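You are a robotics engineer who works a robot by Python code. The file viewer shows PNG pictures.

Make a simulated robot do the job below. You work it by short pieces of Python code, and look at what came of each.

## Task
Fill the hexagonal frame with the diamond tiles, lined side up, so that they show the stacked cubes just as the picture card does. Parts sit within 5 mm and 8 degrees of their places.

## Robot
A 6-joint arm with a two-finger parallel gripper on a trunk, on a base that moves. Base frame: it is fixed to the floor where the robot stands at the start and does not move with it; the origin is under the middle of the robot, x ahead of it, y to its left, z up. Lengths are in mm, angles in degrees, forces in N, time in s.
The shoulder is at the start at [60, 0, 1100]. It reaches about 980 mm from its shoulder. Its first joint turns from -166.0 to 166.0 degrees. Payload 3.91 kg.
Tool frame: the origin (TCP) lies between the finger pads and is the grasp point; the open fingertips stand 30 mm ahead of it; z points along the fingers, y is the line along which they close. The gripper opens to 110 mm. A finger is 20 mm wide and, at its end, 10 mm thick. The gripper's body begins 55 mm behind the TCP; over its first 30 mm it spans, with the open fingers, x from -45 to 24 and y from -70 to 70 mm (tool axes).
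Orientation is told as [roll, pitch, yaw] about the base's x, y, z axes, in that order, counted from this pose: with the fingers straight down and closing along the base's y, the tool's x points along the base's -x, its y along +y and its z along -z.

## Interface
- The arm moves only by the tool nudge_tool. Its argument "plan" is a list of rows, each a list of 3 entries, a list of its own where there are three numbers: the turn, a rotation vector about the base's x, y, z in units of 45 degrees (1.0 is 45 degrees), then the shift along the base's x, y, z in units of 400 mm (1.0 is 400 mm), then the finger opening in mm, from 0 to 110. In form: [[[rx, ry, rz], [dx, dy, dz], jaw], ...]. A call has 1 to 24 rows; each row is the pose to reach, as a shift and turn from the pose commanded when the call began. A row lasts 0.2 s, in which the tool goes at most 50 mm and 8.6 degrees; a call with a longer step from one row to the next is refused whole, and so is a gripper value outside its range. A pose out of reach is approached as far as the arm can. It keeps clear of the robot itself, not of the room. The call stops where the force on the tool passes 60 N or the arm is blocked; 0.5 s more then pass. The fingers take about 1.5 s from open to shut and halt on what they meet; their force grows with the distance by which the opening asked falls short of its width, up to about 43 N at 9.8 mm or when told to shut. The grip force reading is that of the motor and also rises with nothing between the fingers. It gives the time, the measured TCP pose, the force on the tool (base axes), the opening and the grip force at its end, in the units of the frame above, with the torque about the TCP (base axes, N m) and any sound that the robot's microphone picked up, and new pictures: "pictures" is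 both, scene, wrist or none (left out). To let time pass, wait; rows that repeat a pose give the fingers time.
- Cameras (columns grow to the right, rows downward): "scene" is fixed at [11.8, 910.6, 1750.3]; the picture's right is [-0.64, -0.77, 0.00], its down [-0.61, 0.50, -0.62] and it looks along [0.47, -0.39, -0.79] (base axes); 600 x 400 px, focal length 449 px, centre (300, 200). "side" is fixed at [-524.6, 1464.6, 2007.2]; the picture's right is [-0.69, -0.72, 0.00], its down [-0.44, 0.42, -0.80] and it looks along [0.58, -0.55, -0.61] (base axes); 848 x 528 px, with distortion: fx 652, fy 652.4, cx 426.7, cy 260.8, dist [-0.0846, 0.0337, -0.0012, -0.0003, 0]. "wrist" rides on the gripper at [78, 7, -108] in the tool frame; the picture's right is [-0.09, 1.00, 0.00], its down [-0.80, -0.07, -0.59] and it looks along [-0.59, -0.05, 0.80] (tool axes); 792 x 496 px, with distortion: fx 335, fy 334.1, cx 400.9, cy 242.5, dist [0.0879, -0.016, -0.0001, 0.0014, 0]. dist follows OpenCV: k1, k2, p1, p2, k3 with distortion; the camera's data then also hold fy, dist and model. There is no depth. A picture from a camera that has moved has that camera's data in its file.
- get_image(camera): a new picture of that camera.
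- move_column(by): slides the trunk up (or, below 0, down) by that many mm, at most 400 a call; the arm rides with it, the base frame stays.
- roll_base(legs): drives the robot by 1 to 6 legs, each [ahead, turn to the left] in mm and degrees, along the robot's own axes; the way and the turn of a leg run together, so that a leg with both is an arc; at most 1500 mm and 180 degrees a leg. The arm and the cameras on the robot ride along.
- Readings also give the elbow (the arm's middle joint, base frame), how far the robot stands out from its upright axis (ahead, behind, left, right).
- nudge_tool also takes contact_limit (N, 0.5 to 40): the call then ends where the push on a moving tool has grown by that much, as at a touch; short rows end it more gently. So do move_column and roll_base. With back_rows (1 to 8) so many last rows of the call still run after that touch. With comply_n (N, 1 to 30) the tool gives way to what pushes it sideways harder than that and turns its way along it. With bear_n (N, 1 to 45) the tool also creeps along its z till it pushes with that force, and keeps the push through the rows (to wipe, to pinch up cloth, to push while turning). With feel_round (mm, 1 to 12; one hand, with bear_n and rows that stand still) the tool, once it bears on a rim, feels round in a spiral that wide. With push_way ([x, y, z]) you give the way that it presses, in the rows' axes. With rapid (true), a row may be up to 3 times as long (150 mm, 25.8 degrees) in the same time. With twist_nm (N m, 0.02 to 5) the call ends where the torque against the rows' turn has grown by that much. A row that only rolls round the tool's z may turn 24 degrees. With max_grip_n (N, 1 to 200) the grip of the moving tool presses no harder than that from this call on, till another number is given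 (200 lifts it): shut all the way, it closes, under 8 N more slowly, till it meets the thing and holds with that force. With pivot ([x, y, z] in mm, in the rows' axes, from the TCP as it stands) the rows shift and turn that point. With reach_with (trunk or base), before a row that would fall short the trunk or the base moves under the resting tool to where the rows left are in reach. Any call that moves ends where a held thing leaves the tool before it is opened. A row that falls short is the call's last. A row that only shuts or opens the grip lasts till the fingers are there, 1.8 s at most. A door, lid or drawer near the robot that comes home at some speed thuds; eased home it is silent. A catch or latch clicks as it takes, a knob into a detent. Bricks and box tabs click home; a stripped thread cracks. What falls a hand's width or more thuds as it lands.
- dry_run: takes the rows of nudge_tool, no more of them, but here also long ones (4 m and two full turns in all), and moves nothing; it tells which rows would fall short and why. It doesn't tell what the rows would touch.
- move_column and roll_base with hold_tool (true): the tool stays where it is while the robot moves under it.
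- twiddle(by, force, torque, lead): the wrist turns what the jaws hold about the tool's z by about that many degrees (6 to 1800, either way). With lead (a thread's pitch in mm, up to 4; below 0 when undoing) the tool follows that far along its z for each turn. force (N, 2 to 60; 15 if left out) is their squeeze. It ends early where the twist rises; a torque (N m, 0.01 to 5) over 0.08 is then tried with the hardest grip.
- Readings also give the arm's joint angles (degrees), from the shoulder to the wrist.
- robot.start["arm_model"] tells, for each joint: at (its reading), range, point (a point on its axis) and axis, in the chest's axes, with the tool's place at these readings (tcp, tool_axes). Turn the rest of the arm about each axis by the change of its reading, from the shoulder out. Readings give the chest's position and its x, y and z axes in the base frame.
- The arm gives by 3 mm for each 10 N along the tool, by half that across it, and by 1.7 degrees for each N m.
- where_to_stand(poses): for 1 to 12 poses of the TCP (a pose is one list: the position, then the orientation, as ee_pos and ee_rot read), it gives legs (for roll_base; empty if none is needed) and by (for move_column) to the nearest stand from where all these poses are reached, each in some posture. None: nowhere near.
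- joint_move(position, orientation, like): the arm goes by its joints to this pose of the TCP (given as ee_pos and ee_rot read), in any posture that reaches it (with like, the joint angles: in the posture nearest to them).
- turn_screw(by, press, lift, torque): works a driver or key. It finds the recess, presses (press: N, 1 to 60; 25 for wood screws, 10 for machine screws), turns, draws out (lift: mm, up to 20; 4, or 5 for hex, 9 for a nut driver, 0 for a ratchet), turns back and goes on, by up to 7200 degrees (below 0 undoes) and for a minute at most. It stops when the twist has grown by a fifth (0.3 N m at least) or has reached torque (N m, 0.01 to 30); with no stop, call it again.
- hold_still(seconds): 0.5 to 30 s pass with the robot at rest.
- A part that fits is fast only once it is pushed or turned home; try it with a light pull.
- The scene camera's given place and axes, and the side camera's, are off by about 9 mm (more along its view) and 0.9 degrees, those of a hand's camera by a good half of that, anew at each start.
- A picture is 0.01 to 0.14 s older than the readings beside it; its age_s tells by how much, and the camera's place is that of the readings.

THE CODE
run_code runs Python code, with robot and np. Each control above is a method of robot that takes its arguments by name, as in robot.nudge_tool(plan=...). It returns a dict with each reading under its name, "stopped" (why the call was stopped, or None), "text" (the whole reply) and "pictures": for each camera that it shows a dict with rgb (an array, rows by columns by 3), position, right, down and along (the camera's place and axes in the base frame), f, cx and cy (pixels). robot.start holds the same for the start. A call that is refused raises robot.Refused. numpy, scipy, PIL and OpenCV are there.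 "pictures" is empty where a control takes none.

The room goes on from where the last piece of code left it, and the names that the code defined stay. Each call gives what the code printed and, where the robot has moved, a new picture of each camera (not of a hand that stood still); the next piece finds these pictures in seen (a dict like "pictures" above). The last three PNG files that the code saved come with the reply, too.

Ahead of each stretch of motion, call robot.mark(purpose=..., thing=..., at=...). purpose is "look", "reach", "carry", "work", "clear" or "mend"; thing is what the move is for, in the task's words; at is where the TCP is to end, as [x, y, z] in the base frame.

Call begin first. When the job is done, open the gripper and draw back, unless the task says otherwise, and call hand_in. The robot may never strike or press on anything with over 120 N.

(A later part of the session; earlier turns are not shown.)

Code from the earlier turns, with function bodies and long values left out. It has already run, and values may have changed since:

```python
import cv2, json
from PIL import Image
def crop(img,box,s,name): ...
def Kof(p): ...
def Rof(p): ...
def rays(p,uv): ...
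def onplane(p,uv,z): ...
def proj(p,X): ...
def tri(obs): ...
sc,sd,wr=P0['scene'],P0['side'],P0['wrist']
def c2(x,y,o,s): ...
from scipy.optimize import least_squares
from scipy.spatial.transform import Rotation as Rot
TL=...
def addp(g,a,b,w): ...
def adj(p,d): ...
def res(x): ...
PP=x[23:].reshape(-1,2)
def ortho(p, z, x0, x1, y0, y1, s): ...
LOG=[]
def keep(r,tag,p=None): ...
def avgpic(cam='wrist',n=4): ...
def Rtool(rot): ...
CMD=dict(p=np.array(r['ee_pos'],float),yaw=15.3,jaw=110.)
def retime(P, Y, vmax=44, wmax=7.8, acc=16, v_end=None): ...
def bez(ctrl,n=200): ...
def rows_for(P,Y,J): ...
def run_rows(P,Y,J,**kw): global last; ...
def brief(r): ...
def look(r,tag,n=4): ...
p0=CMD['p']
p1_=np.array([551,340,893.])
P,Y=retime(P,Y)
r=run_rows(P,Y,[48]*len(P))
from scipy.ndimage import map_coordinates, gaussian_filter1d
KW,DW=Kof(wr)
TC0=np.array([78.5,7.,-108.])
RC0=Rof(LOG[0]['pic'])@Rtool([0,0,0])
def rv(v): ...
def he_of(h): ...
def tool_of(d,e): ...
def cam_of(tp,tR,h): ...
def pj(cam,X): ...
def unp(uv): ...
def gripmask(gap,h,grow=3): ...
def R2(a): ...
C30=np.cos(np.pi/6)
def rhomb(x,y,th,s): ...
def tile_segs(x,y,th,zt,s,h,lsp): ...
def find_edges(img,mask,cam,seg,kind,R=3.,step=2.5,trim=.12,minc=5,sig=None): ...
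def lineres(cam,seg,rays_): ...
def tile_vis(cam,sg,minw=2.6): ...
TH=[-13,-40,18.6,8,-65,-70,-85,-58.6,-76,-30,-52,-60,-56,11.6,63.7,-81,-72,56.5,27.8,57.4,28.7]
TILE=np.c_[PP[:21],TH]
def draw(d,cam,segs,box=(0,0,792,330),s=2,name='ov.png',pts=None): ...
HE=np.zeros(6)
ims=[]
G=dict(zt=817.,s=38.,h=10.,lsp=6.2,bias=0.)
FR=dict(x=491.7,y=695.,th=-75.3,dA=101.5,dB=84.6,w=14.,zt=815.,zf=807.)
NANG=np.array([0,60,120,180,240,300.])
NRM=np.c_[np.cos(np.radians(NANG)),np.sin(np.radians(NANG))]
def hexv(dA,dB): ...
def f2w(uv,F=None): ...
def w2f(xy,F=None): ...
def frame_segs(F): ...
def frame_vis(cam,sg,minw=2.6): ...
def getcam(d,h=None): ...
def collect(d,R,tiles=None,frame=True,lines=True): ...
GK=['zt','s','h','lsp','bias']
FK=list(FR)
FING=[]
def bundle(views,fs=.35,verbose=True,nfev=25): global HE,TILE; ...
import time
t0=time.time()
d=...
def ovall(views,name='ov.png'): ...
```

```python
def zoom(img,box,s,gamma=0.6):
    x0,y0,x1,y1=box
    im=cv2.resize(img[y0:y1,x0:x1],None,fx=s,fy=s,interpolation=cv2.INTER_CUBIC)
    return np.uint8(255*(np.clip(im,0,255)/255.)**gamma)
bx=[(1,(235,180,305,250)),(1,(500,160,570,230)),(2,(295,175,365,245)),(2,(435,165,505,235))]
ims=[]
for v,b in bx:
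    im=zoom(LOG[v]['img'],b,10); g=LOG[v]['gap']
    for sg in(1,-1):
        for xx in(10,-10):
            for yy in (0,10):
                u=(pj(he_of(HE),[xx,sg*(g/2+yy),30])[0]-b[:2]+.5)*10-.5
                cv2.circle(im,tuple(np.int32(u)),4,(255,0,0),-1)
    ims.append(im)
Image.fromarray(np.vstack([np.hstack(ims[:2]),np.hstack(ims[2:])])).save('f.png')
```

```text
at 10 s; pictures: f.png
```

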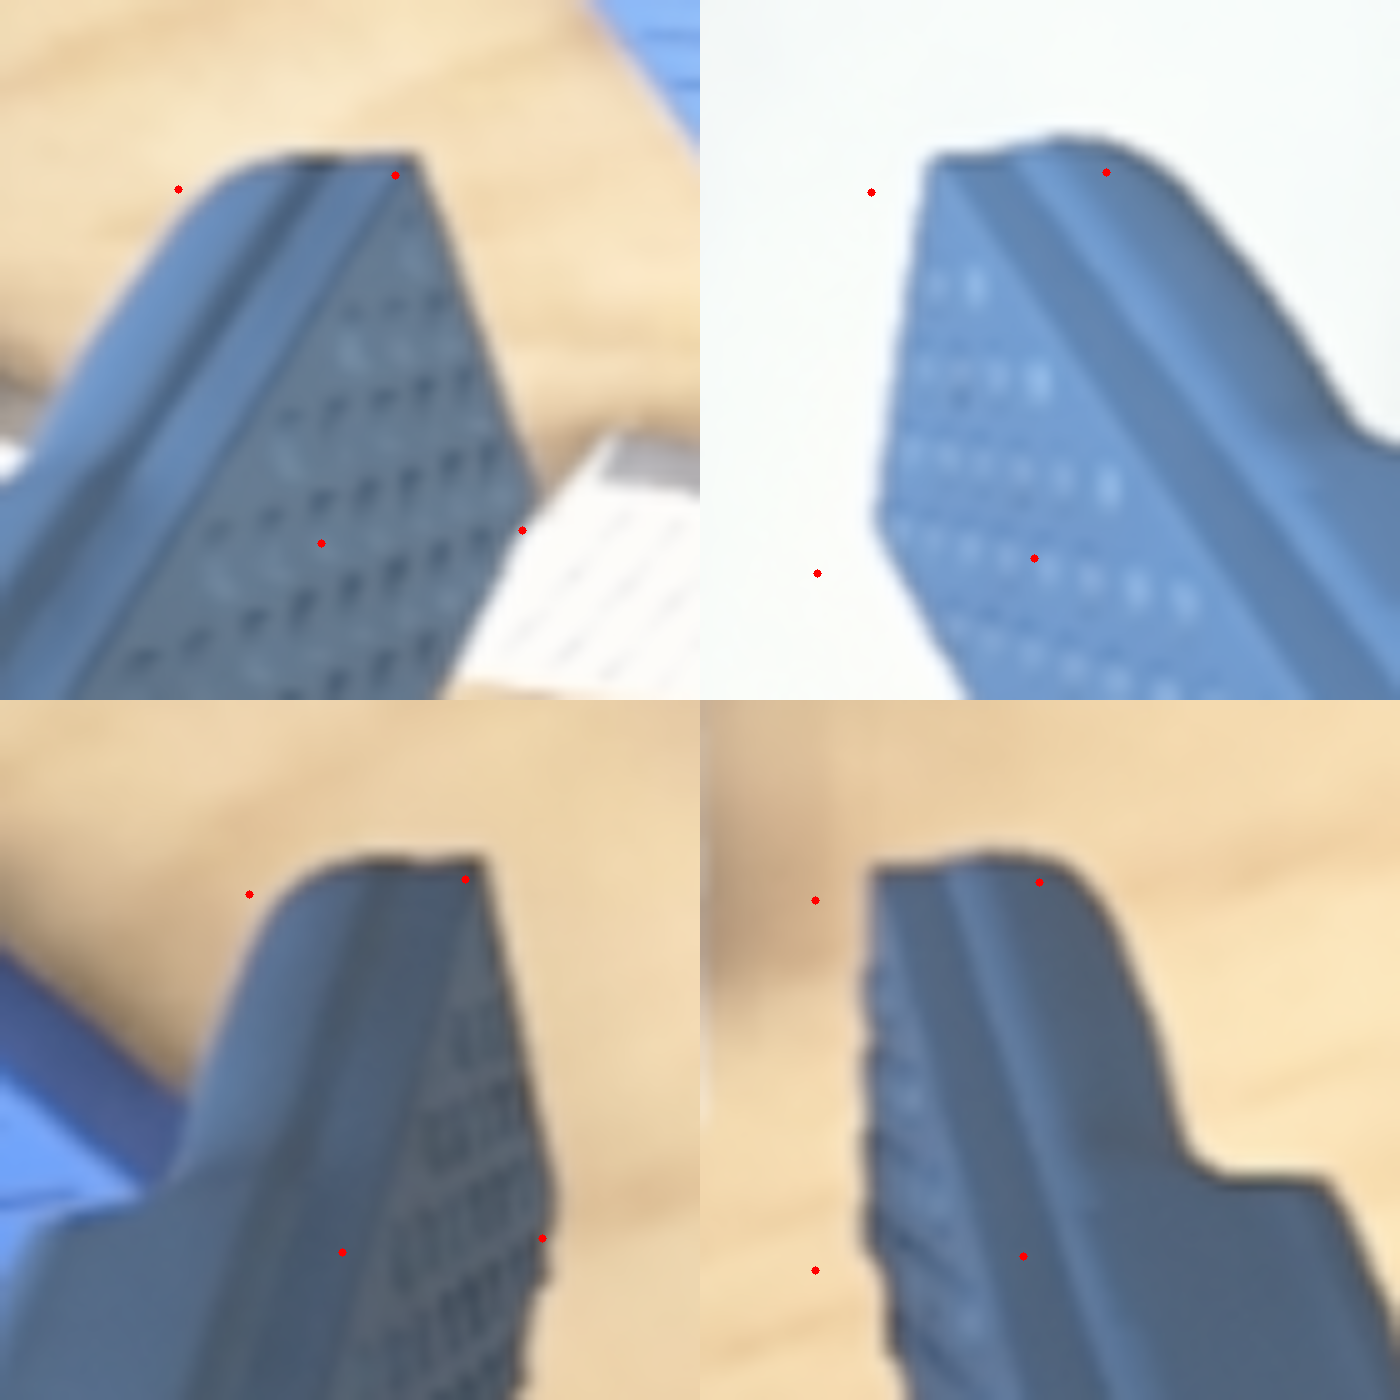

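```python
fo=[(0,-1,1,(417,153),.3),(0,-1,-1,(540,497),.5),(1,1,1,(229,156),.3),(1,1,-1,(175,520),.5),(2,-1,1,(486,155),.3),(3,1,1,(168,166),.3)]
def fres(x):
    h=np.r_[x[:3],HE[3:]+x[5:8]]; out=[]
    for b,sg,sx,uv,s_ in fo:
        v,box=bx[b]; out.extend((pj(he_of(h),[sx*x[3],sg*(LOG[v]['gap']/2+x[4]),30])[0]-c2(*uv,box[:2],10))/s_)
    return np.r_[out,x[5:8]/.15]
f=least_squares(fres,[0,0,0,10,0,0,0,0]); print(f.x,f.fun,np.sqrt(np.diag(np.linalg.inv(f.jac.T@f.jac))))
FING=[(np.array([sx*f.x[3],sg*(LOG[bx[b][0]]['gap']/2+f.x[4]),30]),np.array(c2(*uv,bx[b][1][:2],10)),s_*1.5) for b,sg,sx,uv,s_ in fo]
for R in (2,):
    bundle(LOG,nfev=25)
    for d in LOG: collect(d,R)
    bundle(LOG,nfev=15)
print(TILE[18])
```

```text
[ 0.74  0.75 -0.56  9.51  0.67 -0.08 -0.    0.2 ] [-0.07 -0.15 -0.39 -0.69 -0.15 -0.11 -0.11  0.76  0.23 -0.33  0.29  0.53 -0.56 -0.02  1.33] [0.49 0.42 0.6  0.11 0.18 0.13 0.15 0.09]
rms 0.4260970660817518 HE [ 0.72  0.89 -0.57 -0.01  0.   -0.04] +- [0.3  0.33 0.32 0.09 0.11 0.1 ]
{'zt': 820.42, 's': 38.83, 'h': 12.25, 'lsp': 6.61, 'bias': 0.21} [0.86 0.12 0.1  0.02 0.03]
{'x': 490.03, 'y': 696.67, 'th': -74.94, 'dA': 104.16, 'dB': 86.9, 'w': 13.93, 'zt': 814.92, 'zf': 809.75} [ 3.17 11.72  0.18  3.24  2.69  0.45 10.79 10.96]
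start [-0.53  0.45  0.43  0.01 -0.    0.11]
stand [-0.36 -0.61 -0.31 -0.09 -0.11  0.1 ]
hover18 [ 0.84  0.21 -0.12  0.03  0.09 -0.02]
rms 0.4241364331130376 HE [ 0.69  0.86 -0.58 -0.03  0.01 -0.03] +- [0.3  0.33 0.32 0.09 0.1  0.1 ]
{'zt': 820.52, 's': 38.83, 'h': 12.2, 'lsp': 6.61, 'bias': 0.22} [0.86 0.12 0.1  0.02 0.03]
{'x': 490.12, 'y': 696.7, 'th': -74.97, 'dA': 104.16, 'dB': 86.9, 'w': 13.92, 'zt': 814.96, 'zf': 809.78} [ 3.17 11.72  0.18  3.24  2.69  0.45 10.8  10.96]
start [-0.5   0.34  0.29  0.04 -0.01  0.13]
stand [-0.32 -0.58 -0.26 -0.1  -0.11  0.09]
hover18 [ 0.82  0.24 -0.03  0.02  0.09 -0.05]
[549.63 341.2   28.67]
at 10 s; pictures: none, as the robot has not moved
```

```python
def true_pose(d):
    tp,tR=tool_of(d,d['e']); return tp, Rot.from_matrix(tR@np.diag([-1.,1,-1])).as_euler('xyz',degrees=True)
def set_off(d):
    global OFF,OFFY
    tp,eu=true_pose(d); OFF=d['cmd']-tp; OFFY=d['cyaw']-eu[2]; return tp,eu
print(set_off(LOG[-1]),OFF,OFFY)
def descend(tp,yaw,jaw,**kw):
    p0=CMD['p']; p1=np.array(tp)+OFF
    P=bez([p0,[p1[0],p1[1],p0[2]*.7+p1[2]*.3],[p1[0],p1[1],p0[2]*.4+p1[2]*.6],p1]); t=np.linspace(0,1,len(P))
    Y=CMD['yaw']+(yaw+OFFY-CMD['yaw'])*(1-(1-t)**3)
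    P,Y=retime(P,Y,acc=12)
    return run_rows(P,Y,[jaw]*len(P),**kw)
r=descend([549.63,341.2,846.0],-1.33,44); brief(r)
d=look(r,'pre18'); d['img']=d['pic']['f32']; d['e']=np.zeros(6)
for R in (4,2.5,2):
    collect(d,R,lines=R<3); bundle(LOG,fs=R/3 if R>2.5 else .35,nfev=8,verbose=R==2)
print(true_pose(d),TILE[18])
draw(d,getcam(d),tile_segs(*TILE[18],G['zt'],G['s'],G['h'],G['lsp'])[:8],box=(280,110,520,310),s=5)
```

```text
(array([550.62, 338.64, 892.67]), array([-0.18, -0.01, -0.65])) [0.38 1.36 0.33] -0.345466519807512
t 11.1 pos [549.3, 341.8, 846.6] rot [-0.3, 0.2, -1.7] cmd [550.01 342.56 846.33] -1.68 F [0.3, 0.0, -0.5] gap 43.6 gf 0.1 None
rms 0.41989098266204355 HE [ 0.69  0.85 -0.59 -0.03  0.02 -0.04] +- [0.28 0.3  0.31 0.08 0.09 0.1 ]
{'zt': 820.97, 's': 38.81, 'h': 12.13, 'lsp': 6.6, 'bias': 0.21} [0.69 0.1  0.08 0.02 0.03]
{'x': 490.06, 'y': 696.8, 'th': -74.97, 'dA': 104.2, 'dB': 86.92, 'w': 13.92, 'zt': 815.01, 'zf': 809.83} [ 3.14 11.71  0.18  3.24  2.69  0.45 10.79 10.96]
start [-0.45  0.55  0.41  0.04 -0.    0.13]
stand [-0.34 -0.61 -0.1  -0.1  -0.1   0.09]
hover18 [ 0.69  0.19  0.26  0.02  0.09 -0.05]
pre18 [ 0.11 -0.12 -0.56 -0.01 -0.    0.  ]
(array([549.41, 341.68, 846.04]), array([-0.31,  0.2 , -1.7 ])) [549.44 341.14  28.75]
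at 11 s; pictures: scene, wrist, side, ov.png
```

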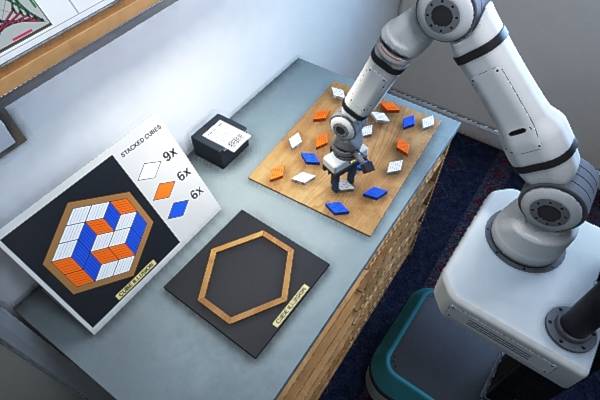

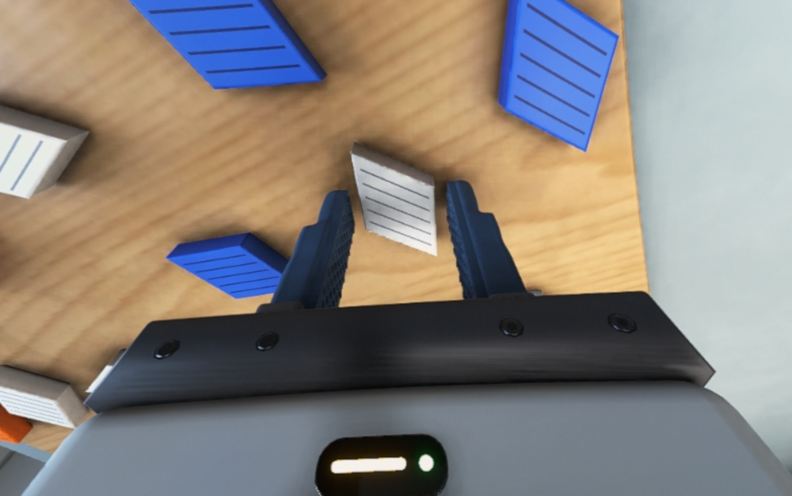

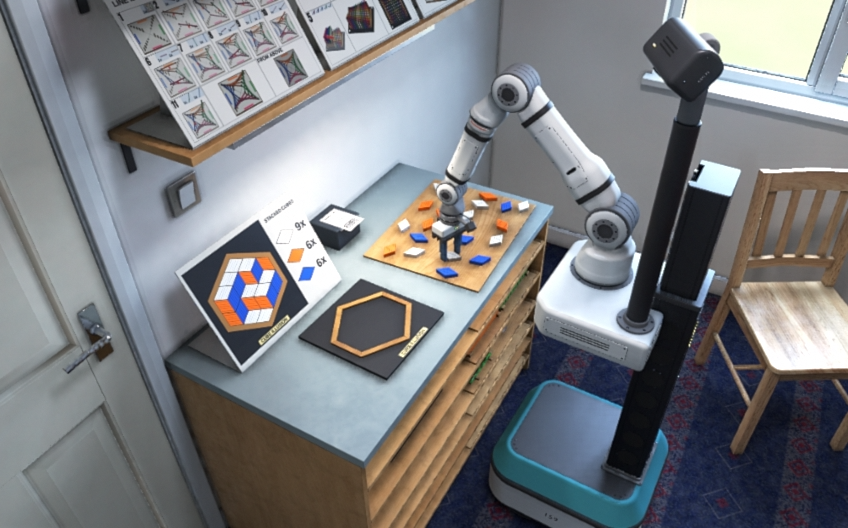

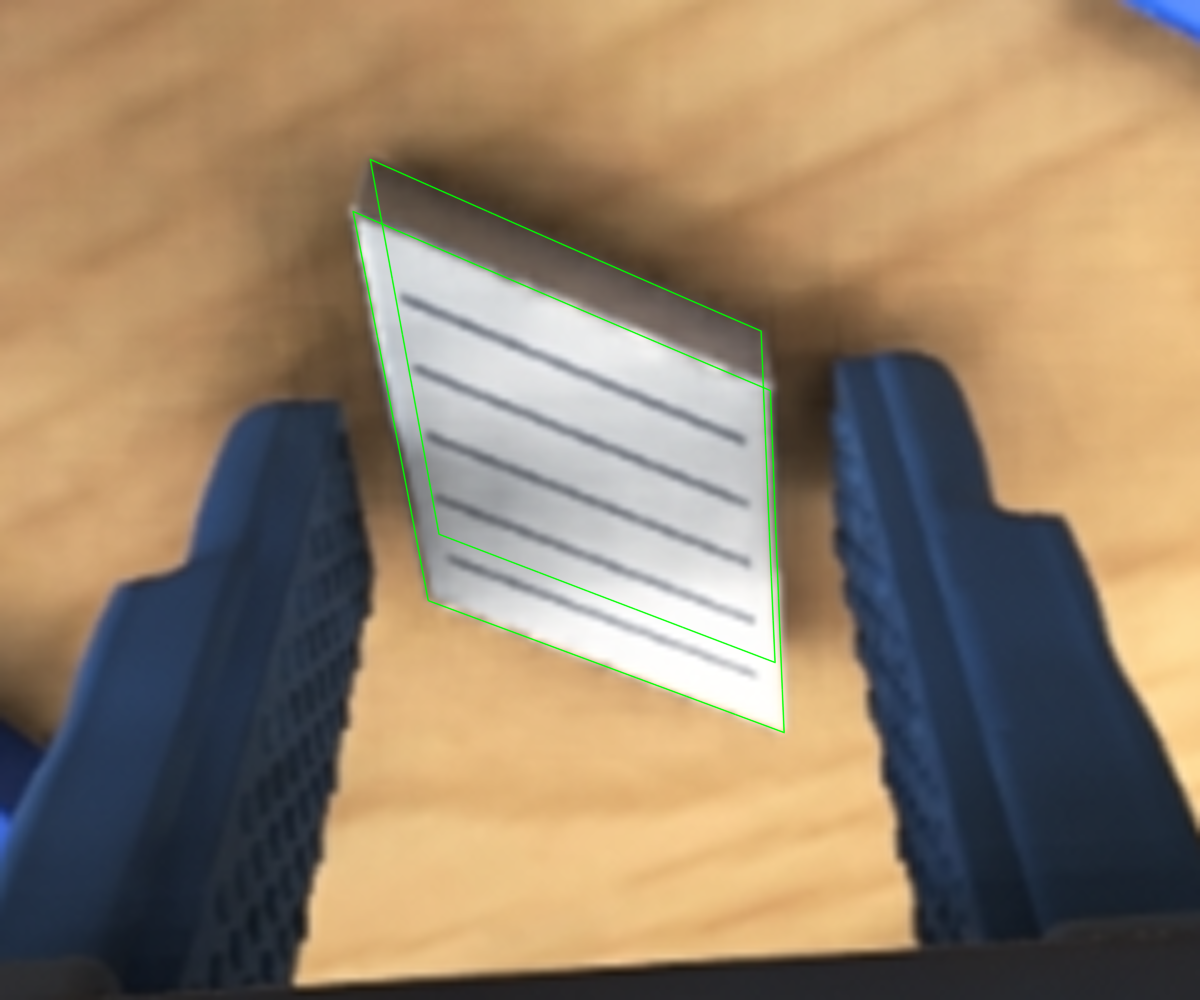

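```python
set_off(LOG[-1])
r=run_rows([CMD['p']],[CMD['yaw']],[24],max_grip_n=15); brief(r)
d=look(r,'grip18'); d['img']=d['pic']['f32']; d['e']=np.zeros(6); d['onboard']=[i for i in range(21) if i!=18]
def arc(tp,yaw,jaw,lift=45,drop=30,jaw0=None,**kw):
    p0=CMD['p']; p1=np.array(tp,float)+OFF
    zt=max(p0[2]+lift,p1[2]+drop*.6)
    a=np.array([p0[0],p0[1],zt]); b=np.array([p1[0],p1[1],zt]); dd=b-a; L=np.linalg.norm(dd); u=dd/L; rr=min(70,L*.45)
    up0=p0+[0,0,min(14,(zt-p0[2])*.4)]
    P=np.vstack([np.linspace(p0,up0,20)[:-1],bez([up0,a,a+u*rr],80)[:-1],np.linspace(a+u*rr,b-u*rr,100)[:-1],bez([b-u*rr,b,p1],80)])
    s=np.r_[0,np.cumsum(np.linalg.norm(np.diff(P,axis=0),axis=1))]; t=np.clip((s-22)/(s[-1]-22-8),0,1); t=.5*t+.5*(3*t*t-2*t**3)
    Y=CMD['yaw']+(yaw+OFFY-CMD['yaw'])*t
    P,Y=retime(P,Y); J=[jaw]*len(P)
    if jaw0 is not None: J=[jaw0 if np.linalg.norm(p-p0)<25 else jaw for p in P]
    return run_rows(P,Y,J,**kw)
if 29<r['finger_gap']<35:
    w=f2w([0,-80]); robot.mark(purpose='carry',thing='white diamond tile',at=[float(w[0]),float(w[1]),846])
    r=arc([w[0],w[1],892],75,24,lift=55); brief(r)
    d=look(r,'over_first',n=6); d['img']=d['pic']['f32']; d['e']=np.zeros(6); d['onboard']=[i for i in range(21) if i!=18]
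    draw(d,getcam(d),frame_segs(FR),s=2)
```

```text
t 12.5 pos [549.5, 341.7, 847.1] rot [-0.3, 0.2, -1.7] cmd [550.01 342.56 846.33] -1.68 F [-0.6, -1.1, 1.9] gap 33.2 gf 11.7 None
t 15.8 pos [412.9, 676.4, 891.9] rot [0.1, 0.2, 75.0] cmd [413.39 676.93 892.29] 75.02 F [0.1, -0.5, -0.2] gap 33.2 gf 12.1 None
at 16 s; pictures: scene, wrist, side, ov.png
```

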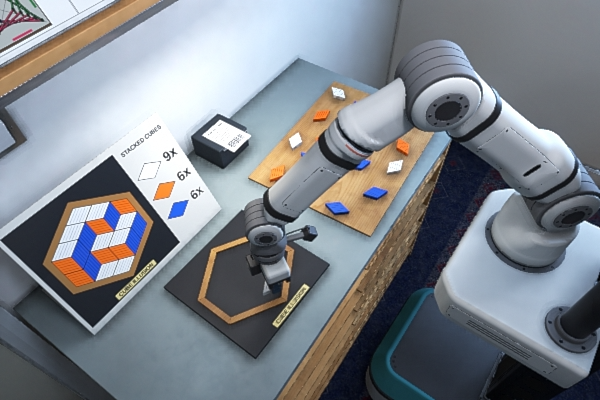

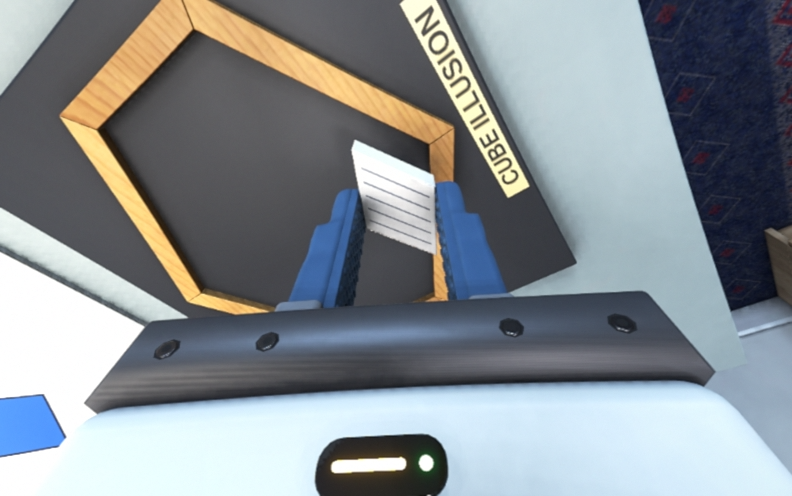

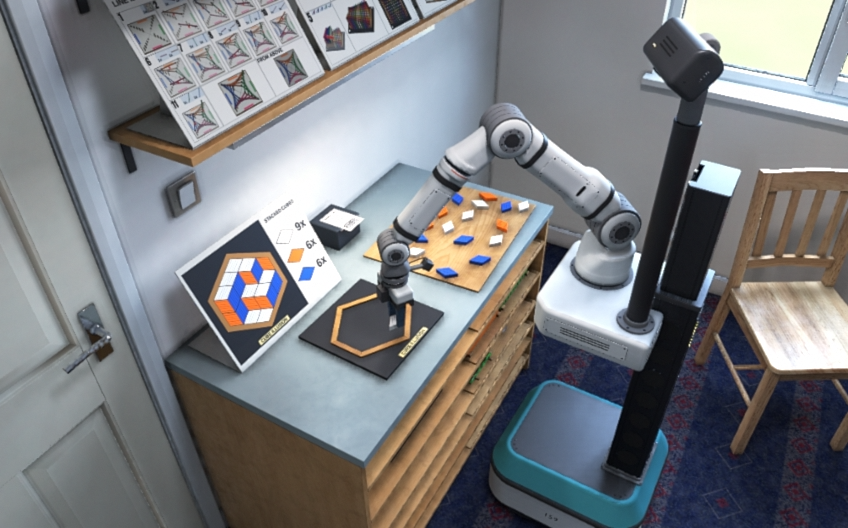

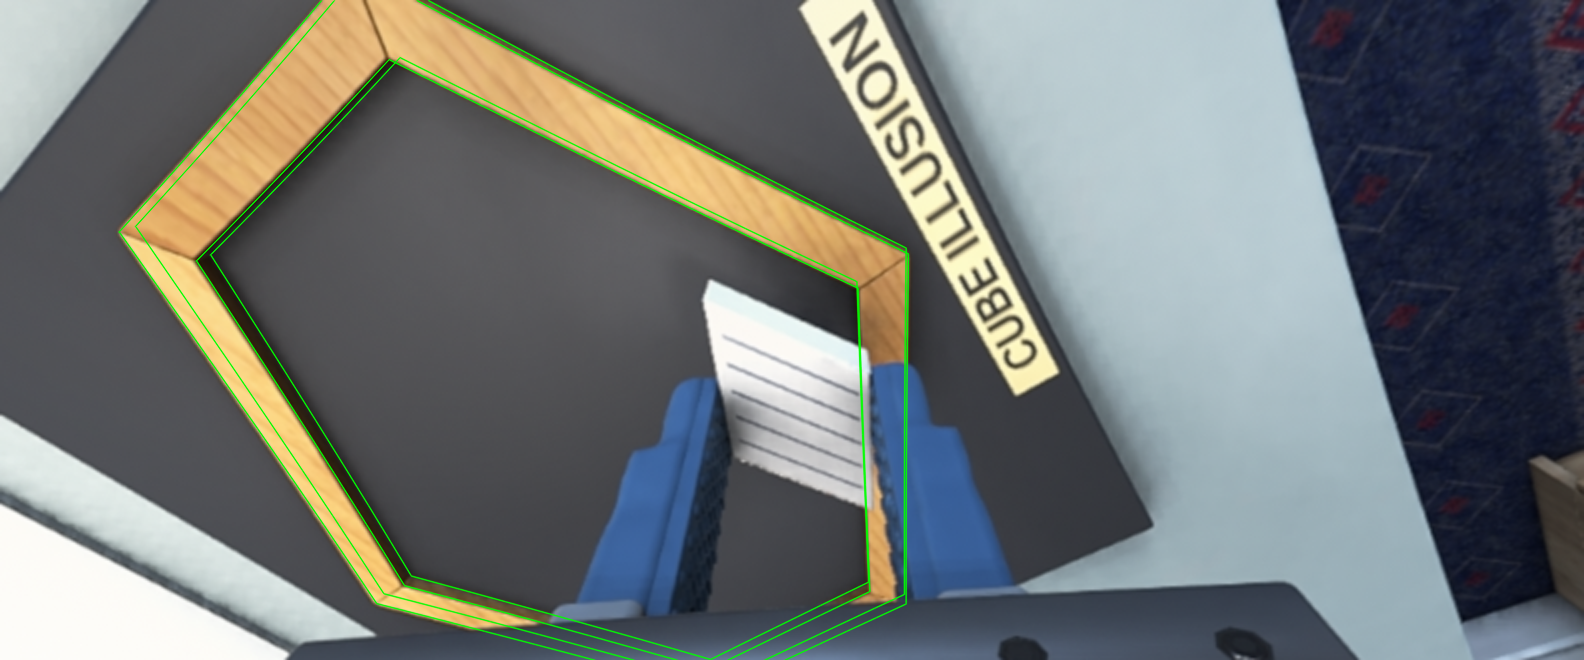

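```python
def heldmask(gap,grow=2):
    m=np.zeros((496,792),np.uint8); m[297:]=1; cam=he_of(HE)
    for sg in(1,-1):
        B=np.array([[x,sg*(gap/2+y),z] for x in(-10,10) for y in(0.2,12) for z in(-50,25.5)]+[[x,sg*(gap/2+y),30] for x in(3,10) for y in(0.2,12)])
        cv2.fillConvexPoly(m,cv2.convexHull(np.int32(np.round(pj(cam,B)))),1)
    return cv2.dilate(m,np.ones((2*grow+1,)*2,np.uint8))
FL=np.diag([-1.,1,-1])
def held_segs(q):
    # q: x,y,theta,ztop,(tilt x,y) in the hand frame (base-like axes, origin TCP); returns tool-frame segments
    sg=tile_segs(0,0,q[2],0,G['s'],G['h'],G['lsp']).reshape(-1,3)@rv([q[4],q[5],0]).T+[q[0],q[1],q[3]]
    return sg.reshape(-1,2,3)
def hcam():
    t,R=he_of(HE); return FL@t, R@FL
def fit_held(d,th,z0=-25.3,sz=.4,verbose=True,x0=0.):
    cam=hcam(); m=heldmask(d['gap']); q=np.array([x0,0,th,z0,0,0.]); q0=q.copy()
    for R in (4,2.5,2):
        sg=held_segs(q); ob=[]
        for k,kind,wpx in tile_vis(cam,sg):
            u=find_edges(d['img'],m,cam,sg[k],kind,R=min(R,max(1.5,wpx*.5)) if wpx!=9 else R,minc=3 if kind=='step' else 2,step=1.5,trim=.06)
            if len(u)>=3: ob.append((k,u))
        Kk=np.concatenate([np.full(len(u),k) for k,u in ob]); U=np.concatenate([u for k,u in ob]); ry=unp(U)
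        W=np.concatenate([np.full(len(u),min(1,np.sqrt(8/len(u)))*(.4 if 4<=k<8 else 1)) for k,u in ob])
        def fun(x):
            rr=(lineres(cam,held_segs(x)[Kk],ry)-G['bias']*(Kk<4))/(.3 if R<3 else 1); rr=np.sign(rr)*np.sqrt(2*np.log1p(rr*rr/2))
            return np.r_[rr*W,(x-q0)/[3,.5,1.5,sz,.7,.7]]
        f=least_squares(fun,q); q=f.x
    d['held']=q; d['heldpts']=U
    if verbose:
        rr=lineres(cam,held_segs(q)[Kk],ry)
        print('held',q,'+-',np.sqrt(np.diag(np.linalg.inv(f.jac.T@f.jac))),{k:round(float(np.median(rr[Kk==k])),2) for k,u in ob})
    return q
def with_held_mask(d,q):
    m=gripmask(d['gap'],HE); h=np.zeros_like(m)
    cv2.fillConvexPoly(h,cv2.convexHull(np.int32(pj(hcam(),held_segs(q)[:8].reshape(-1,3)))),1)
    d['mask']=m|cv2.dilate(h,np.ones((9,9),np.uint8))
for d in LOG[-2:]:
    q=fit_held(d,30); with_held_mask(d,q); fit_held(d,30,sz=5)
for R in (4,2.5,2):
    for d in LOG: collect(d,R if d in LOG[-1:] else 2) if False else None
    for v,d in enumerate(LOG): collect(d,R if v>=len(LOG)-2 else 2,lines=True)
    bundle(LOG,fs=R/3 if R>2.5 else .35,nfev=8,verbose=R==2)
d=LOG[-1]; cam=getcam(d); sg=frame_segs(FR)
print({o[1]:round(float(np.median(lineres(cam,sg[o[1]],o[2]))),2) for o in d['ob'] if o[0]<0})
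draw(d,getcam(d),frame_segs(FR)[[0,1,2,3,4,5,12,13,14,15,16,17]],box=(40,0,520,330),s=3.2,pts=np.concatenate([o[3] for o in d['ob']]+[d['heldpts']]))
```

```text
held [ -0.19  -0.04  29.99 -25.37   0.28   0.23] +- [0.16 0.05 0.15 0.3  0.36 0.34] {0: 0.21, 1: 0.43, 5: -0.21, 2: 0.22, 3: -0.07, 8: -0.03, 9: 0.01, 10: 0.04, 11: 0.04, 12: 0.11}
held [ -0.13  -0.06  30.02 -25.48   0.3    0.14] +- [0.24 0.07 0.18 0.45 0.37 0.45] {0: 0.22, 1: 0.43, 5: -0.15, 2: 0.22, 3: -0.06, 8: -0.03, 9: 0.01, 10: 0.04, 11: 0.04, 12: 0.11}
held [ -0.43  -0.26  29.12 -25.23  -0.53   0.93] +- [0.17 0.05 0.14 0.31 0.35 0.34] {0: 0.18, 1: 1.28, 5: 0.36, 2: 0.22, 3: -0.06, 8: 0.07, 9: 0.04, 10: 0.05, 11: 0.08, 12: 0.11}
held [ -0.51  -0.24  29.07 -25.09  -0.55   1.04] +- [0.26 0.07 0.18 0.48 0.36 0.45] {0: 0.18, 1: 1.28, 5: 0.31, 2: 0.22, 3: -0.04, 8: 0.08, 9: 0.04, 10: 0.05, 11: 0.07, 12: 0.1}
rms 0.4005075604868597 HE [ 0.64  0.82 -0.62 -0.04  0.04 -0.05] +- [0.24 0.25 0.3  0.07 0.08 0.08]
{'zt': 821.11, 's': 38.83, 'h': 12.07, 'lsp': 6.6, 'bias': 0.2} [0.61 0.08 0.06 0.01 0.03]
{'x': 489.99, 'y': 696.41, 'th': -75.03, 'dA': 104.26, 'dB': 87.03, 'w': 13.58, 'zt': 815.58, 'zf': 810.04} [0.6  0.99 0.13 0.37 0.28 0.07 1.   1.02]
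start [-0.43  0.61  0.44  0.04 -0.02  0.12]
stand [-0.33 -0.6   0.03 -0.09 -0.11  0.07]
hover18 [ 0.64  0.21  0.39  0.02  0.07 -0.06]
pre18 [ 0.06 -0.09 -0.44 -0.01 -0.01 -0.  ]
grip18 [ 0.01 -0.08 -0.34 -0.02 -0.03 -0.01]
over_first [ 0.06 -0.04 -0.07 -0.08  0.03  0.06]
{0: -0.25, 6: 0.01, 1: 0.01, 7: 0.26, 2: 0.15, 8: -0.09, 9: -0.08, 5: 0.0, 12: -0.18, 13: 0.08, 14: 0.05, 16: 0.04}
at 16 s; pictures: ov.png
```

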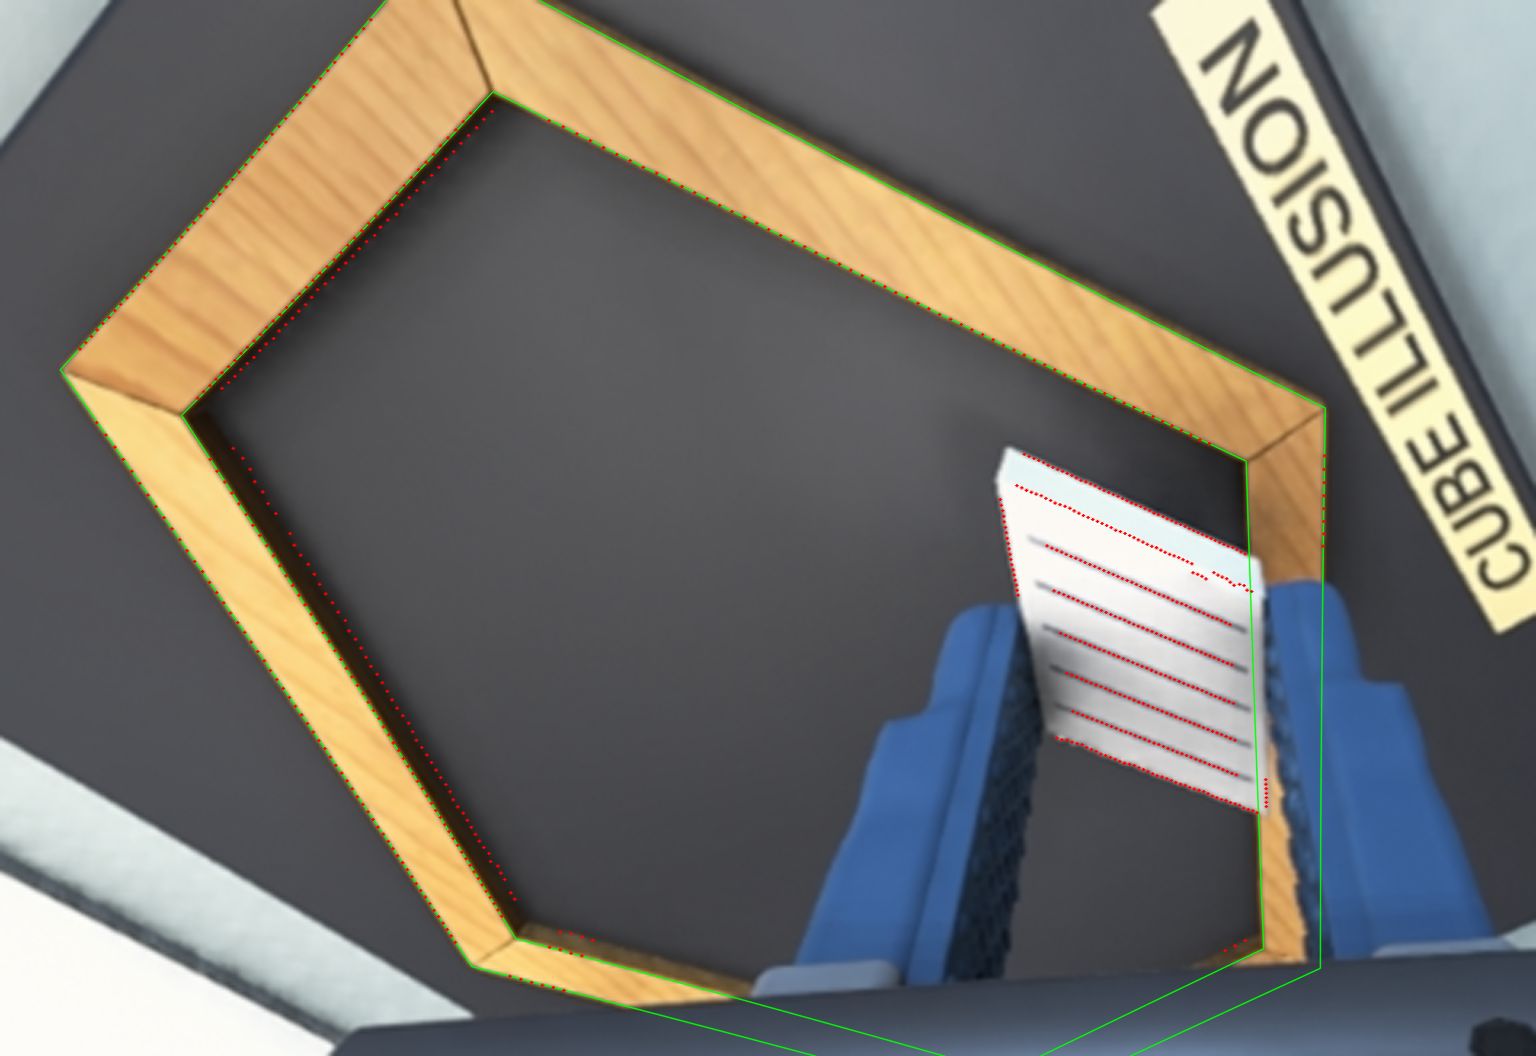

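```python
b=(340,130,450,265)
ims=[zoom(d['img'],b,7,1.0) for d in LOG[-2:]]
for im in ims:
    for sg in held_segs(LOG[-2]['held']):
        u=(pj(hcam(),sg)-b[:2]+.5)*7-.5
        cv2.polylines(im,[np.int32(u*16)],False,(255,0,0),1,cv2.LINE_AA,4)
Image.fromarray(np.hstack(ims)).save('f.png')
for d in LOG[-2:]:
    cam=hcam(); sg=held_segs(LOG[-2]['held']); m=heldmask(d['gap'])
    for k in [0,1,2,3,5,8,9,10,11,12]:
        u=find_edges(d['img'],m,cam,sg[k],'line' if k>=8 else 'step',R=2,step=1.5,trim=.06,minc=2)
        if len(u)>3:
            rr=lineres(cam,sg[k],unp(u)); print(k,len(u),np.polyfit(np.linspace(-.5,.5,len(u)),rr,1))
```

```text
0 7 [0.18 0.2 ]
1 53 [-1.59  0.39]
2 18 [0.01 0.22]
3 44 [ 0.2 -0.1]
5 48 [-0.38 -0.23]
8 41 [ 0.16 -0.03]
9 39 [0.16 0.01]
10 38 [0.13 0.05]
11 37 [0.2  0.06]
12 36 [0.18 0.12]
0 7 [ 0.06 -1.05]
1 53 [1.56 1.21]
2 18 [0.06 0.22]
3 44 [ 0.12 -0.12]
5 50 [0.13 0.74]
8 41 [ 0.2  -0.07]
9 39 [ 0.16 -0.05]
10 38 [0.12 0.01]
11 37 [0.17 0.05]
12 36 [0.17 0.08]
at 16 s; pictures: f.png
```

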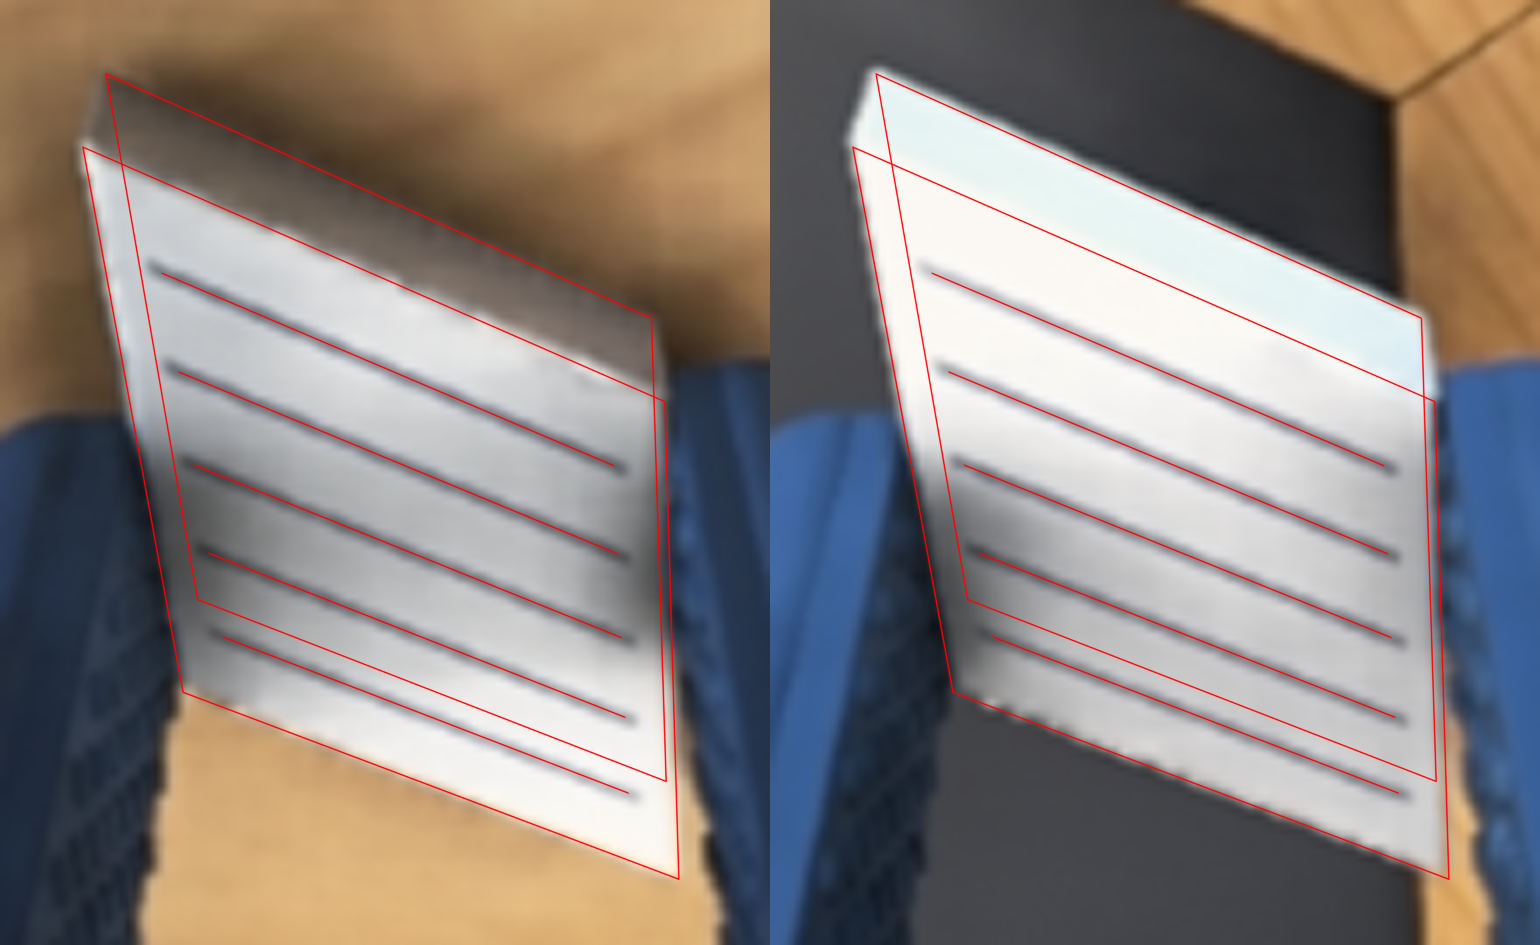

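```python
SL=[('W',0,-2),('W',-1,-1.5),('O',.5,-1.25),('O',-.5,-.75),('B',-1.5,-.75),('O',-2.5,-.75),('B',1.5,-1.25),('B',2.5,-.75),('W',1,-.5),('W',0,0),('W',2,0),
('O',-2.5,.25),('B',-1.5,.25),('B',-.5,.75),('O',.5,.75),('B',1.5,.75),('O',2.5,.75),('W',-2,1),('W',-1,1.5),('W',1,1.5),('W',0,2)]
STH={'W':0,'O':120,'B':60}
def slot(j,gap=.65,wall=.75):
    c,cc,vv=SL[j]; w=G['s']*C30; pw=w+gap
    return np.array([cc*pw,-(FR['dB']-wall-w/2)/C30+(vv+2)*pw/C30,STH[c]])
def sep(A,B):
    best=-1e9
    for Pq,Q in((A,B),(B,A)):
        e=np.roll(Pq,-1,0)-Pq; n=np.c_[e[:,1],-e[:,0]]; n/=np.linalg.norm(n,axis=1,keepdims=True)
        best=max(best,((Q@n.T)-(Pq*n).sum(1)).min(0).max())
    return best
def wallsep(A):
    D=np.array([FR['dA'],FR['dB'],FR['dB']]*2); return (D-A@NRM.T).min(0)
def fingers(xy,yaw,gap,m=0.):
    return [(np.array([[-10-m,a],[10+m,a],[10+m,b],[-10-m,b]]))@R2(yaw).T+xy for a,b in((G['s']*C30/2,gap/2+10+m),(-gap/2-10-m,-G['s']*C30/2))]
PL=[rhomb(*slot(j),G['s']) for j in range(21)]
# check pattern against the card
im=np.array(Image.open('cardr.png'))
for j in range(21):
    V=rhomb(SL[j][1]*C30,SL[j][2],STH[SL[j][0]],.8); U=np.c_[450+V[:,0]*114.3,450-V[:,1]*114.3]
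    cv2.polylines(im,[np.int32(U)],True,(0,200,0),2); cv2.putText(im,SL[j][0]+str(j),tuple(np.int32(U.mean(0)+[-25,8])),0,.8,(0,0,0),2)
Image.fromarray(im[80:880,50:850]).save('chk.png')
side=[[None]*4 for _ in range(21)]
for j in range(21):
    for k in range(4):
        m=(PL[j][k]+PL[j][(k+1)%4])/2; e=PL[j][(k+1)%4]-PL[j][k]; n=np.array([e[1],-e[0]])/np.linalg.norm(e); q=m+n*8
        nb=[i for i in range(21) if cv2.pointPolygonTest(np.float32(PL[i]),tuple(map(float,q)),False)>0]
        side[j][k]=nb[0] if nb else ('wb' if n[1]<-.5 else 'w')
blk=[[sum(1<<i for i in range(21) if i!=j and any(sep(f_,PL[i])<0 for f_ in fingers(slot(j)[:2],slot(j)[2]+g_,40,.3))) for g_ in(-30,30)] for j in range(21)]
from functools import lru_cache
import sys
def okslot(st,j):
    has=lambda a:(a=='w' or a=='wb') if isinstance(a,str) else bool(st>>a&1)
    for k in(0,1):
        a,b=side[j][k],side[j][k+2]
        if has(a) and has(b) and 'w' not in(a,b): return False
    # neighbours below must lie already, so that slack gathers at the far side
    for k in range(4):
        a=side[j][k]; e=PL[j][(k+1)%4]-PL[j][k]
        if not isinstance(a,str) and -e[0]<-5 and not has(a): return False
    return True
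@lru_cache(None)
def best(st):
    if st==(1<<21)-1: return 0,()
    out=(99,())
    for j in range(21):
        if st>>j&1 or not okslot(st,j): continue
        c,o=best(st|1<<j); c+=(0 if any(not(b&st) for b in blk[j]) else 1)
        if c<out[0]: out=(c,(j,)+o)
    return out
print(best(0)); ORDER=list(best(0)[1]); st=0
for j in ORDER: print(j,SL[j],[round((slot(j)[2]+g_+FR['th']+90)%180-90) for g_,b in zip((-30,30),blk[j]) if not b&st],wallsep(PL[j]).min().round(2)); st|=1<<j
HELD=LOG[-2]['held'].copy(); HELD[2]=30.1
def tcp_for(pose_f,yaw_hint):
    w=f2w(pose_f[:2]); yaw=pose_f[2]+FR['th']-HELD[2]; yaw+=180*np.round((yaw_hint-yaw)/180)
    return w-R2(yaw)@HELD[:2],yaw
set_off(LOG[-1]); xy,yaw=tcp_for(slot(0)+[0,1.,0],75)
z=FR['zf']+G['h']-HELD[3]; print(xy,yaw,z)
r=descend([*xy,z+11],yaw,24); brief(r)
d=look(r,'low_first',n=6); d['img']=d['pic']['f32']; d['e']=np.zeros(6); d['onboard']=[]; with_held_mask(d,HELD)
for R in (3,2):
    collect(d,R); bundle(LOG,fs=R/3 if R>2.5 else .35,nfev=8,verbose=R==2)
print(true_pose(d))
```

```text
(16, (0, 1, 5, 4, 3, 2, 6, 7, 8, 9, 10, 11, 12, 13, 14, 15, 16, 17, 18, 19, 20))
0 ('W', 0, -2) [75, -45] 0.75
1 ('W', -1, -1.5) [75] 0.75
5 ('O', -2.5, -0.75) [15, 75] 0.75
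4 ('B', -1.5, -0.75) [] 1.07
3 ('O', -0.5, -0.75) [] 35.03
2 ('O', 0.5, -1.25) [] 1.08
6 ('B', 1.5, -1.25) [] 0.75
7 ('B', 2.5, -0.75) [-45] 0.75
8 ('W', 1, -0.5) [] 35.03
9 ('W', 0, 0) [] 69.3
10 ('W', 2, 0) [] 2.09
11 ('O', -2.5, 0.25) [15] 1.76
12 ('B', -1.5, 0.25) [] 35.35
13 ('B', -0.5, 0.75) [] 36.85
14 ('O', 0.5, 0.75) [] 36.85
15 ('B', 1.5, 0.75) [] 2.9
16 ('O', 2.5, 0.75) [] 1.76
17 ('W', -2, 1) [] 2.09
18 ('W', -1, 1.5) [] 2.57
19 ('W', 1, 1.5) [] 2.57
20 ('W', 0, 2) [] 2.57
[413.45 676.09] 74.86818106167416 847.5971757501649
t 16.9 pos [413.5, 676.0, 858.5] rot [0.1, 0.1, 75.0] cmd [413.88 676.66 859.06] 74.83 F [0.3, -0.3, -0.3] gap 33.2 gf 11.8 None
rms 0.38793312001496316 HE [ 0.63  0.74 -0.64 -0.06  0.04 -0.06] +- [0.23 0.24 0.3  0.07 0.07 0.08]
{'zt': 821.1, 's': 38.83, 'h': 12.07, 'lsp': 6.6, 'bias': 0.19} [0.61 0.08 0.06 0.01 0.03]
{'x': 489.88, 'y': 696.7, 'th': -75.04, 'dA': 104.47, 'dB': 87.14, 'w': 13.51, 'zt': 815.47, 'zf': 809.76} [0.49 0.72 0.12 0.3  0.23 0.05 0.78 0.8 ]
start [-0.39  0.58  0.39  0.03 -0.03  0.12]
stand [-0.35 -0.63  0.07 -0.1  -0.12  0.08]
hover18 [ 0.61  0.23  0.39 -0.    0.07 -0.05]
pre18 [ 0.03 -0.07 -0.44 -0.04 -0.02  0.  ]
grip18 [-0.03 -0.05 -0.34 -0.04 -0.03 -0.01]
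over_first [-0.08  0.01  0.02 -0.04  0.04  0.06]
low_first [ 0.21 -0.07 -0.1  -0.04  0.1  -0.02]
(array([413.71, 675.93, 858.4 ]), array([ 0.19,  0.17, 74.98]))
at 17 s; pictures: scene, wrist, side, chk.png
```

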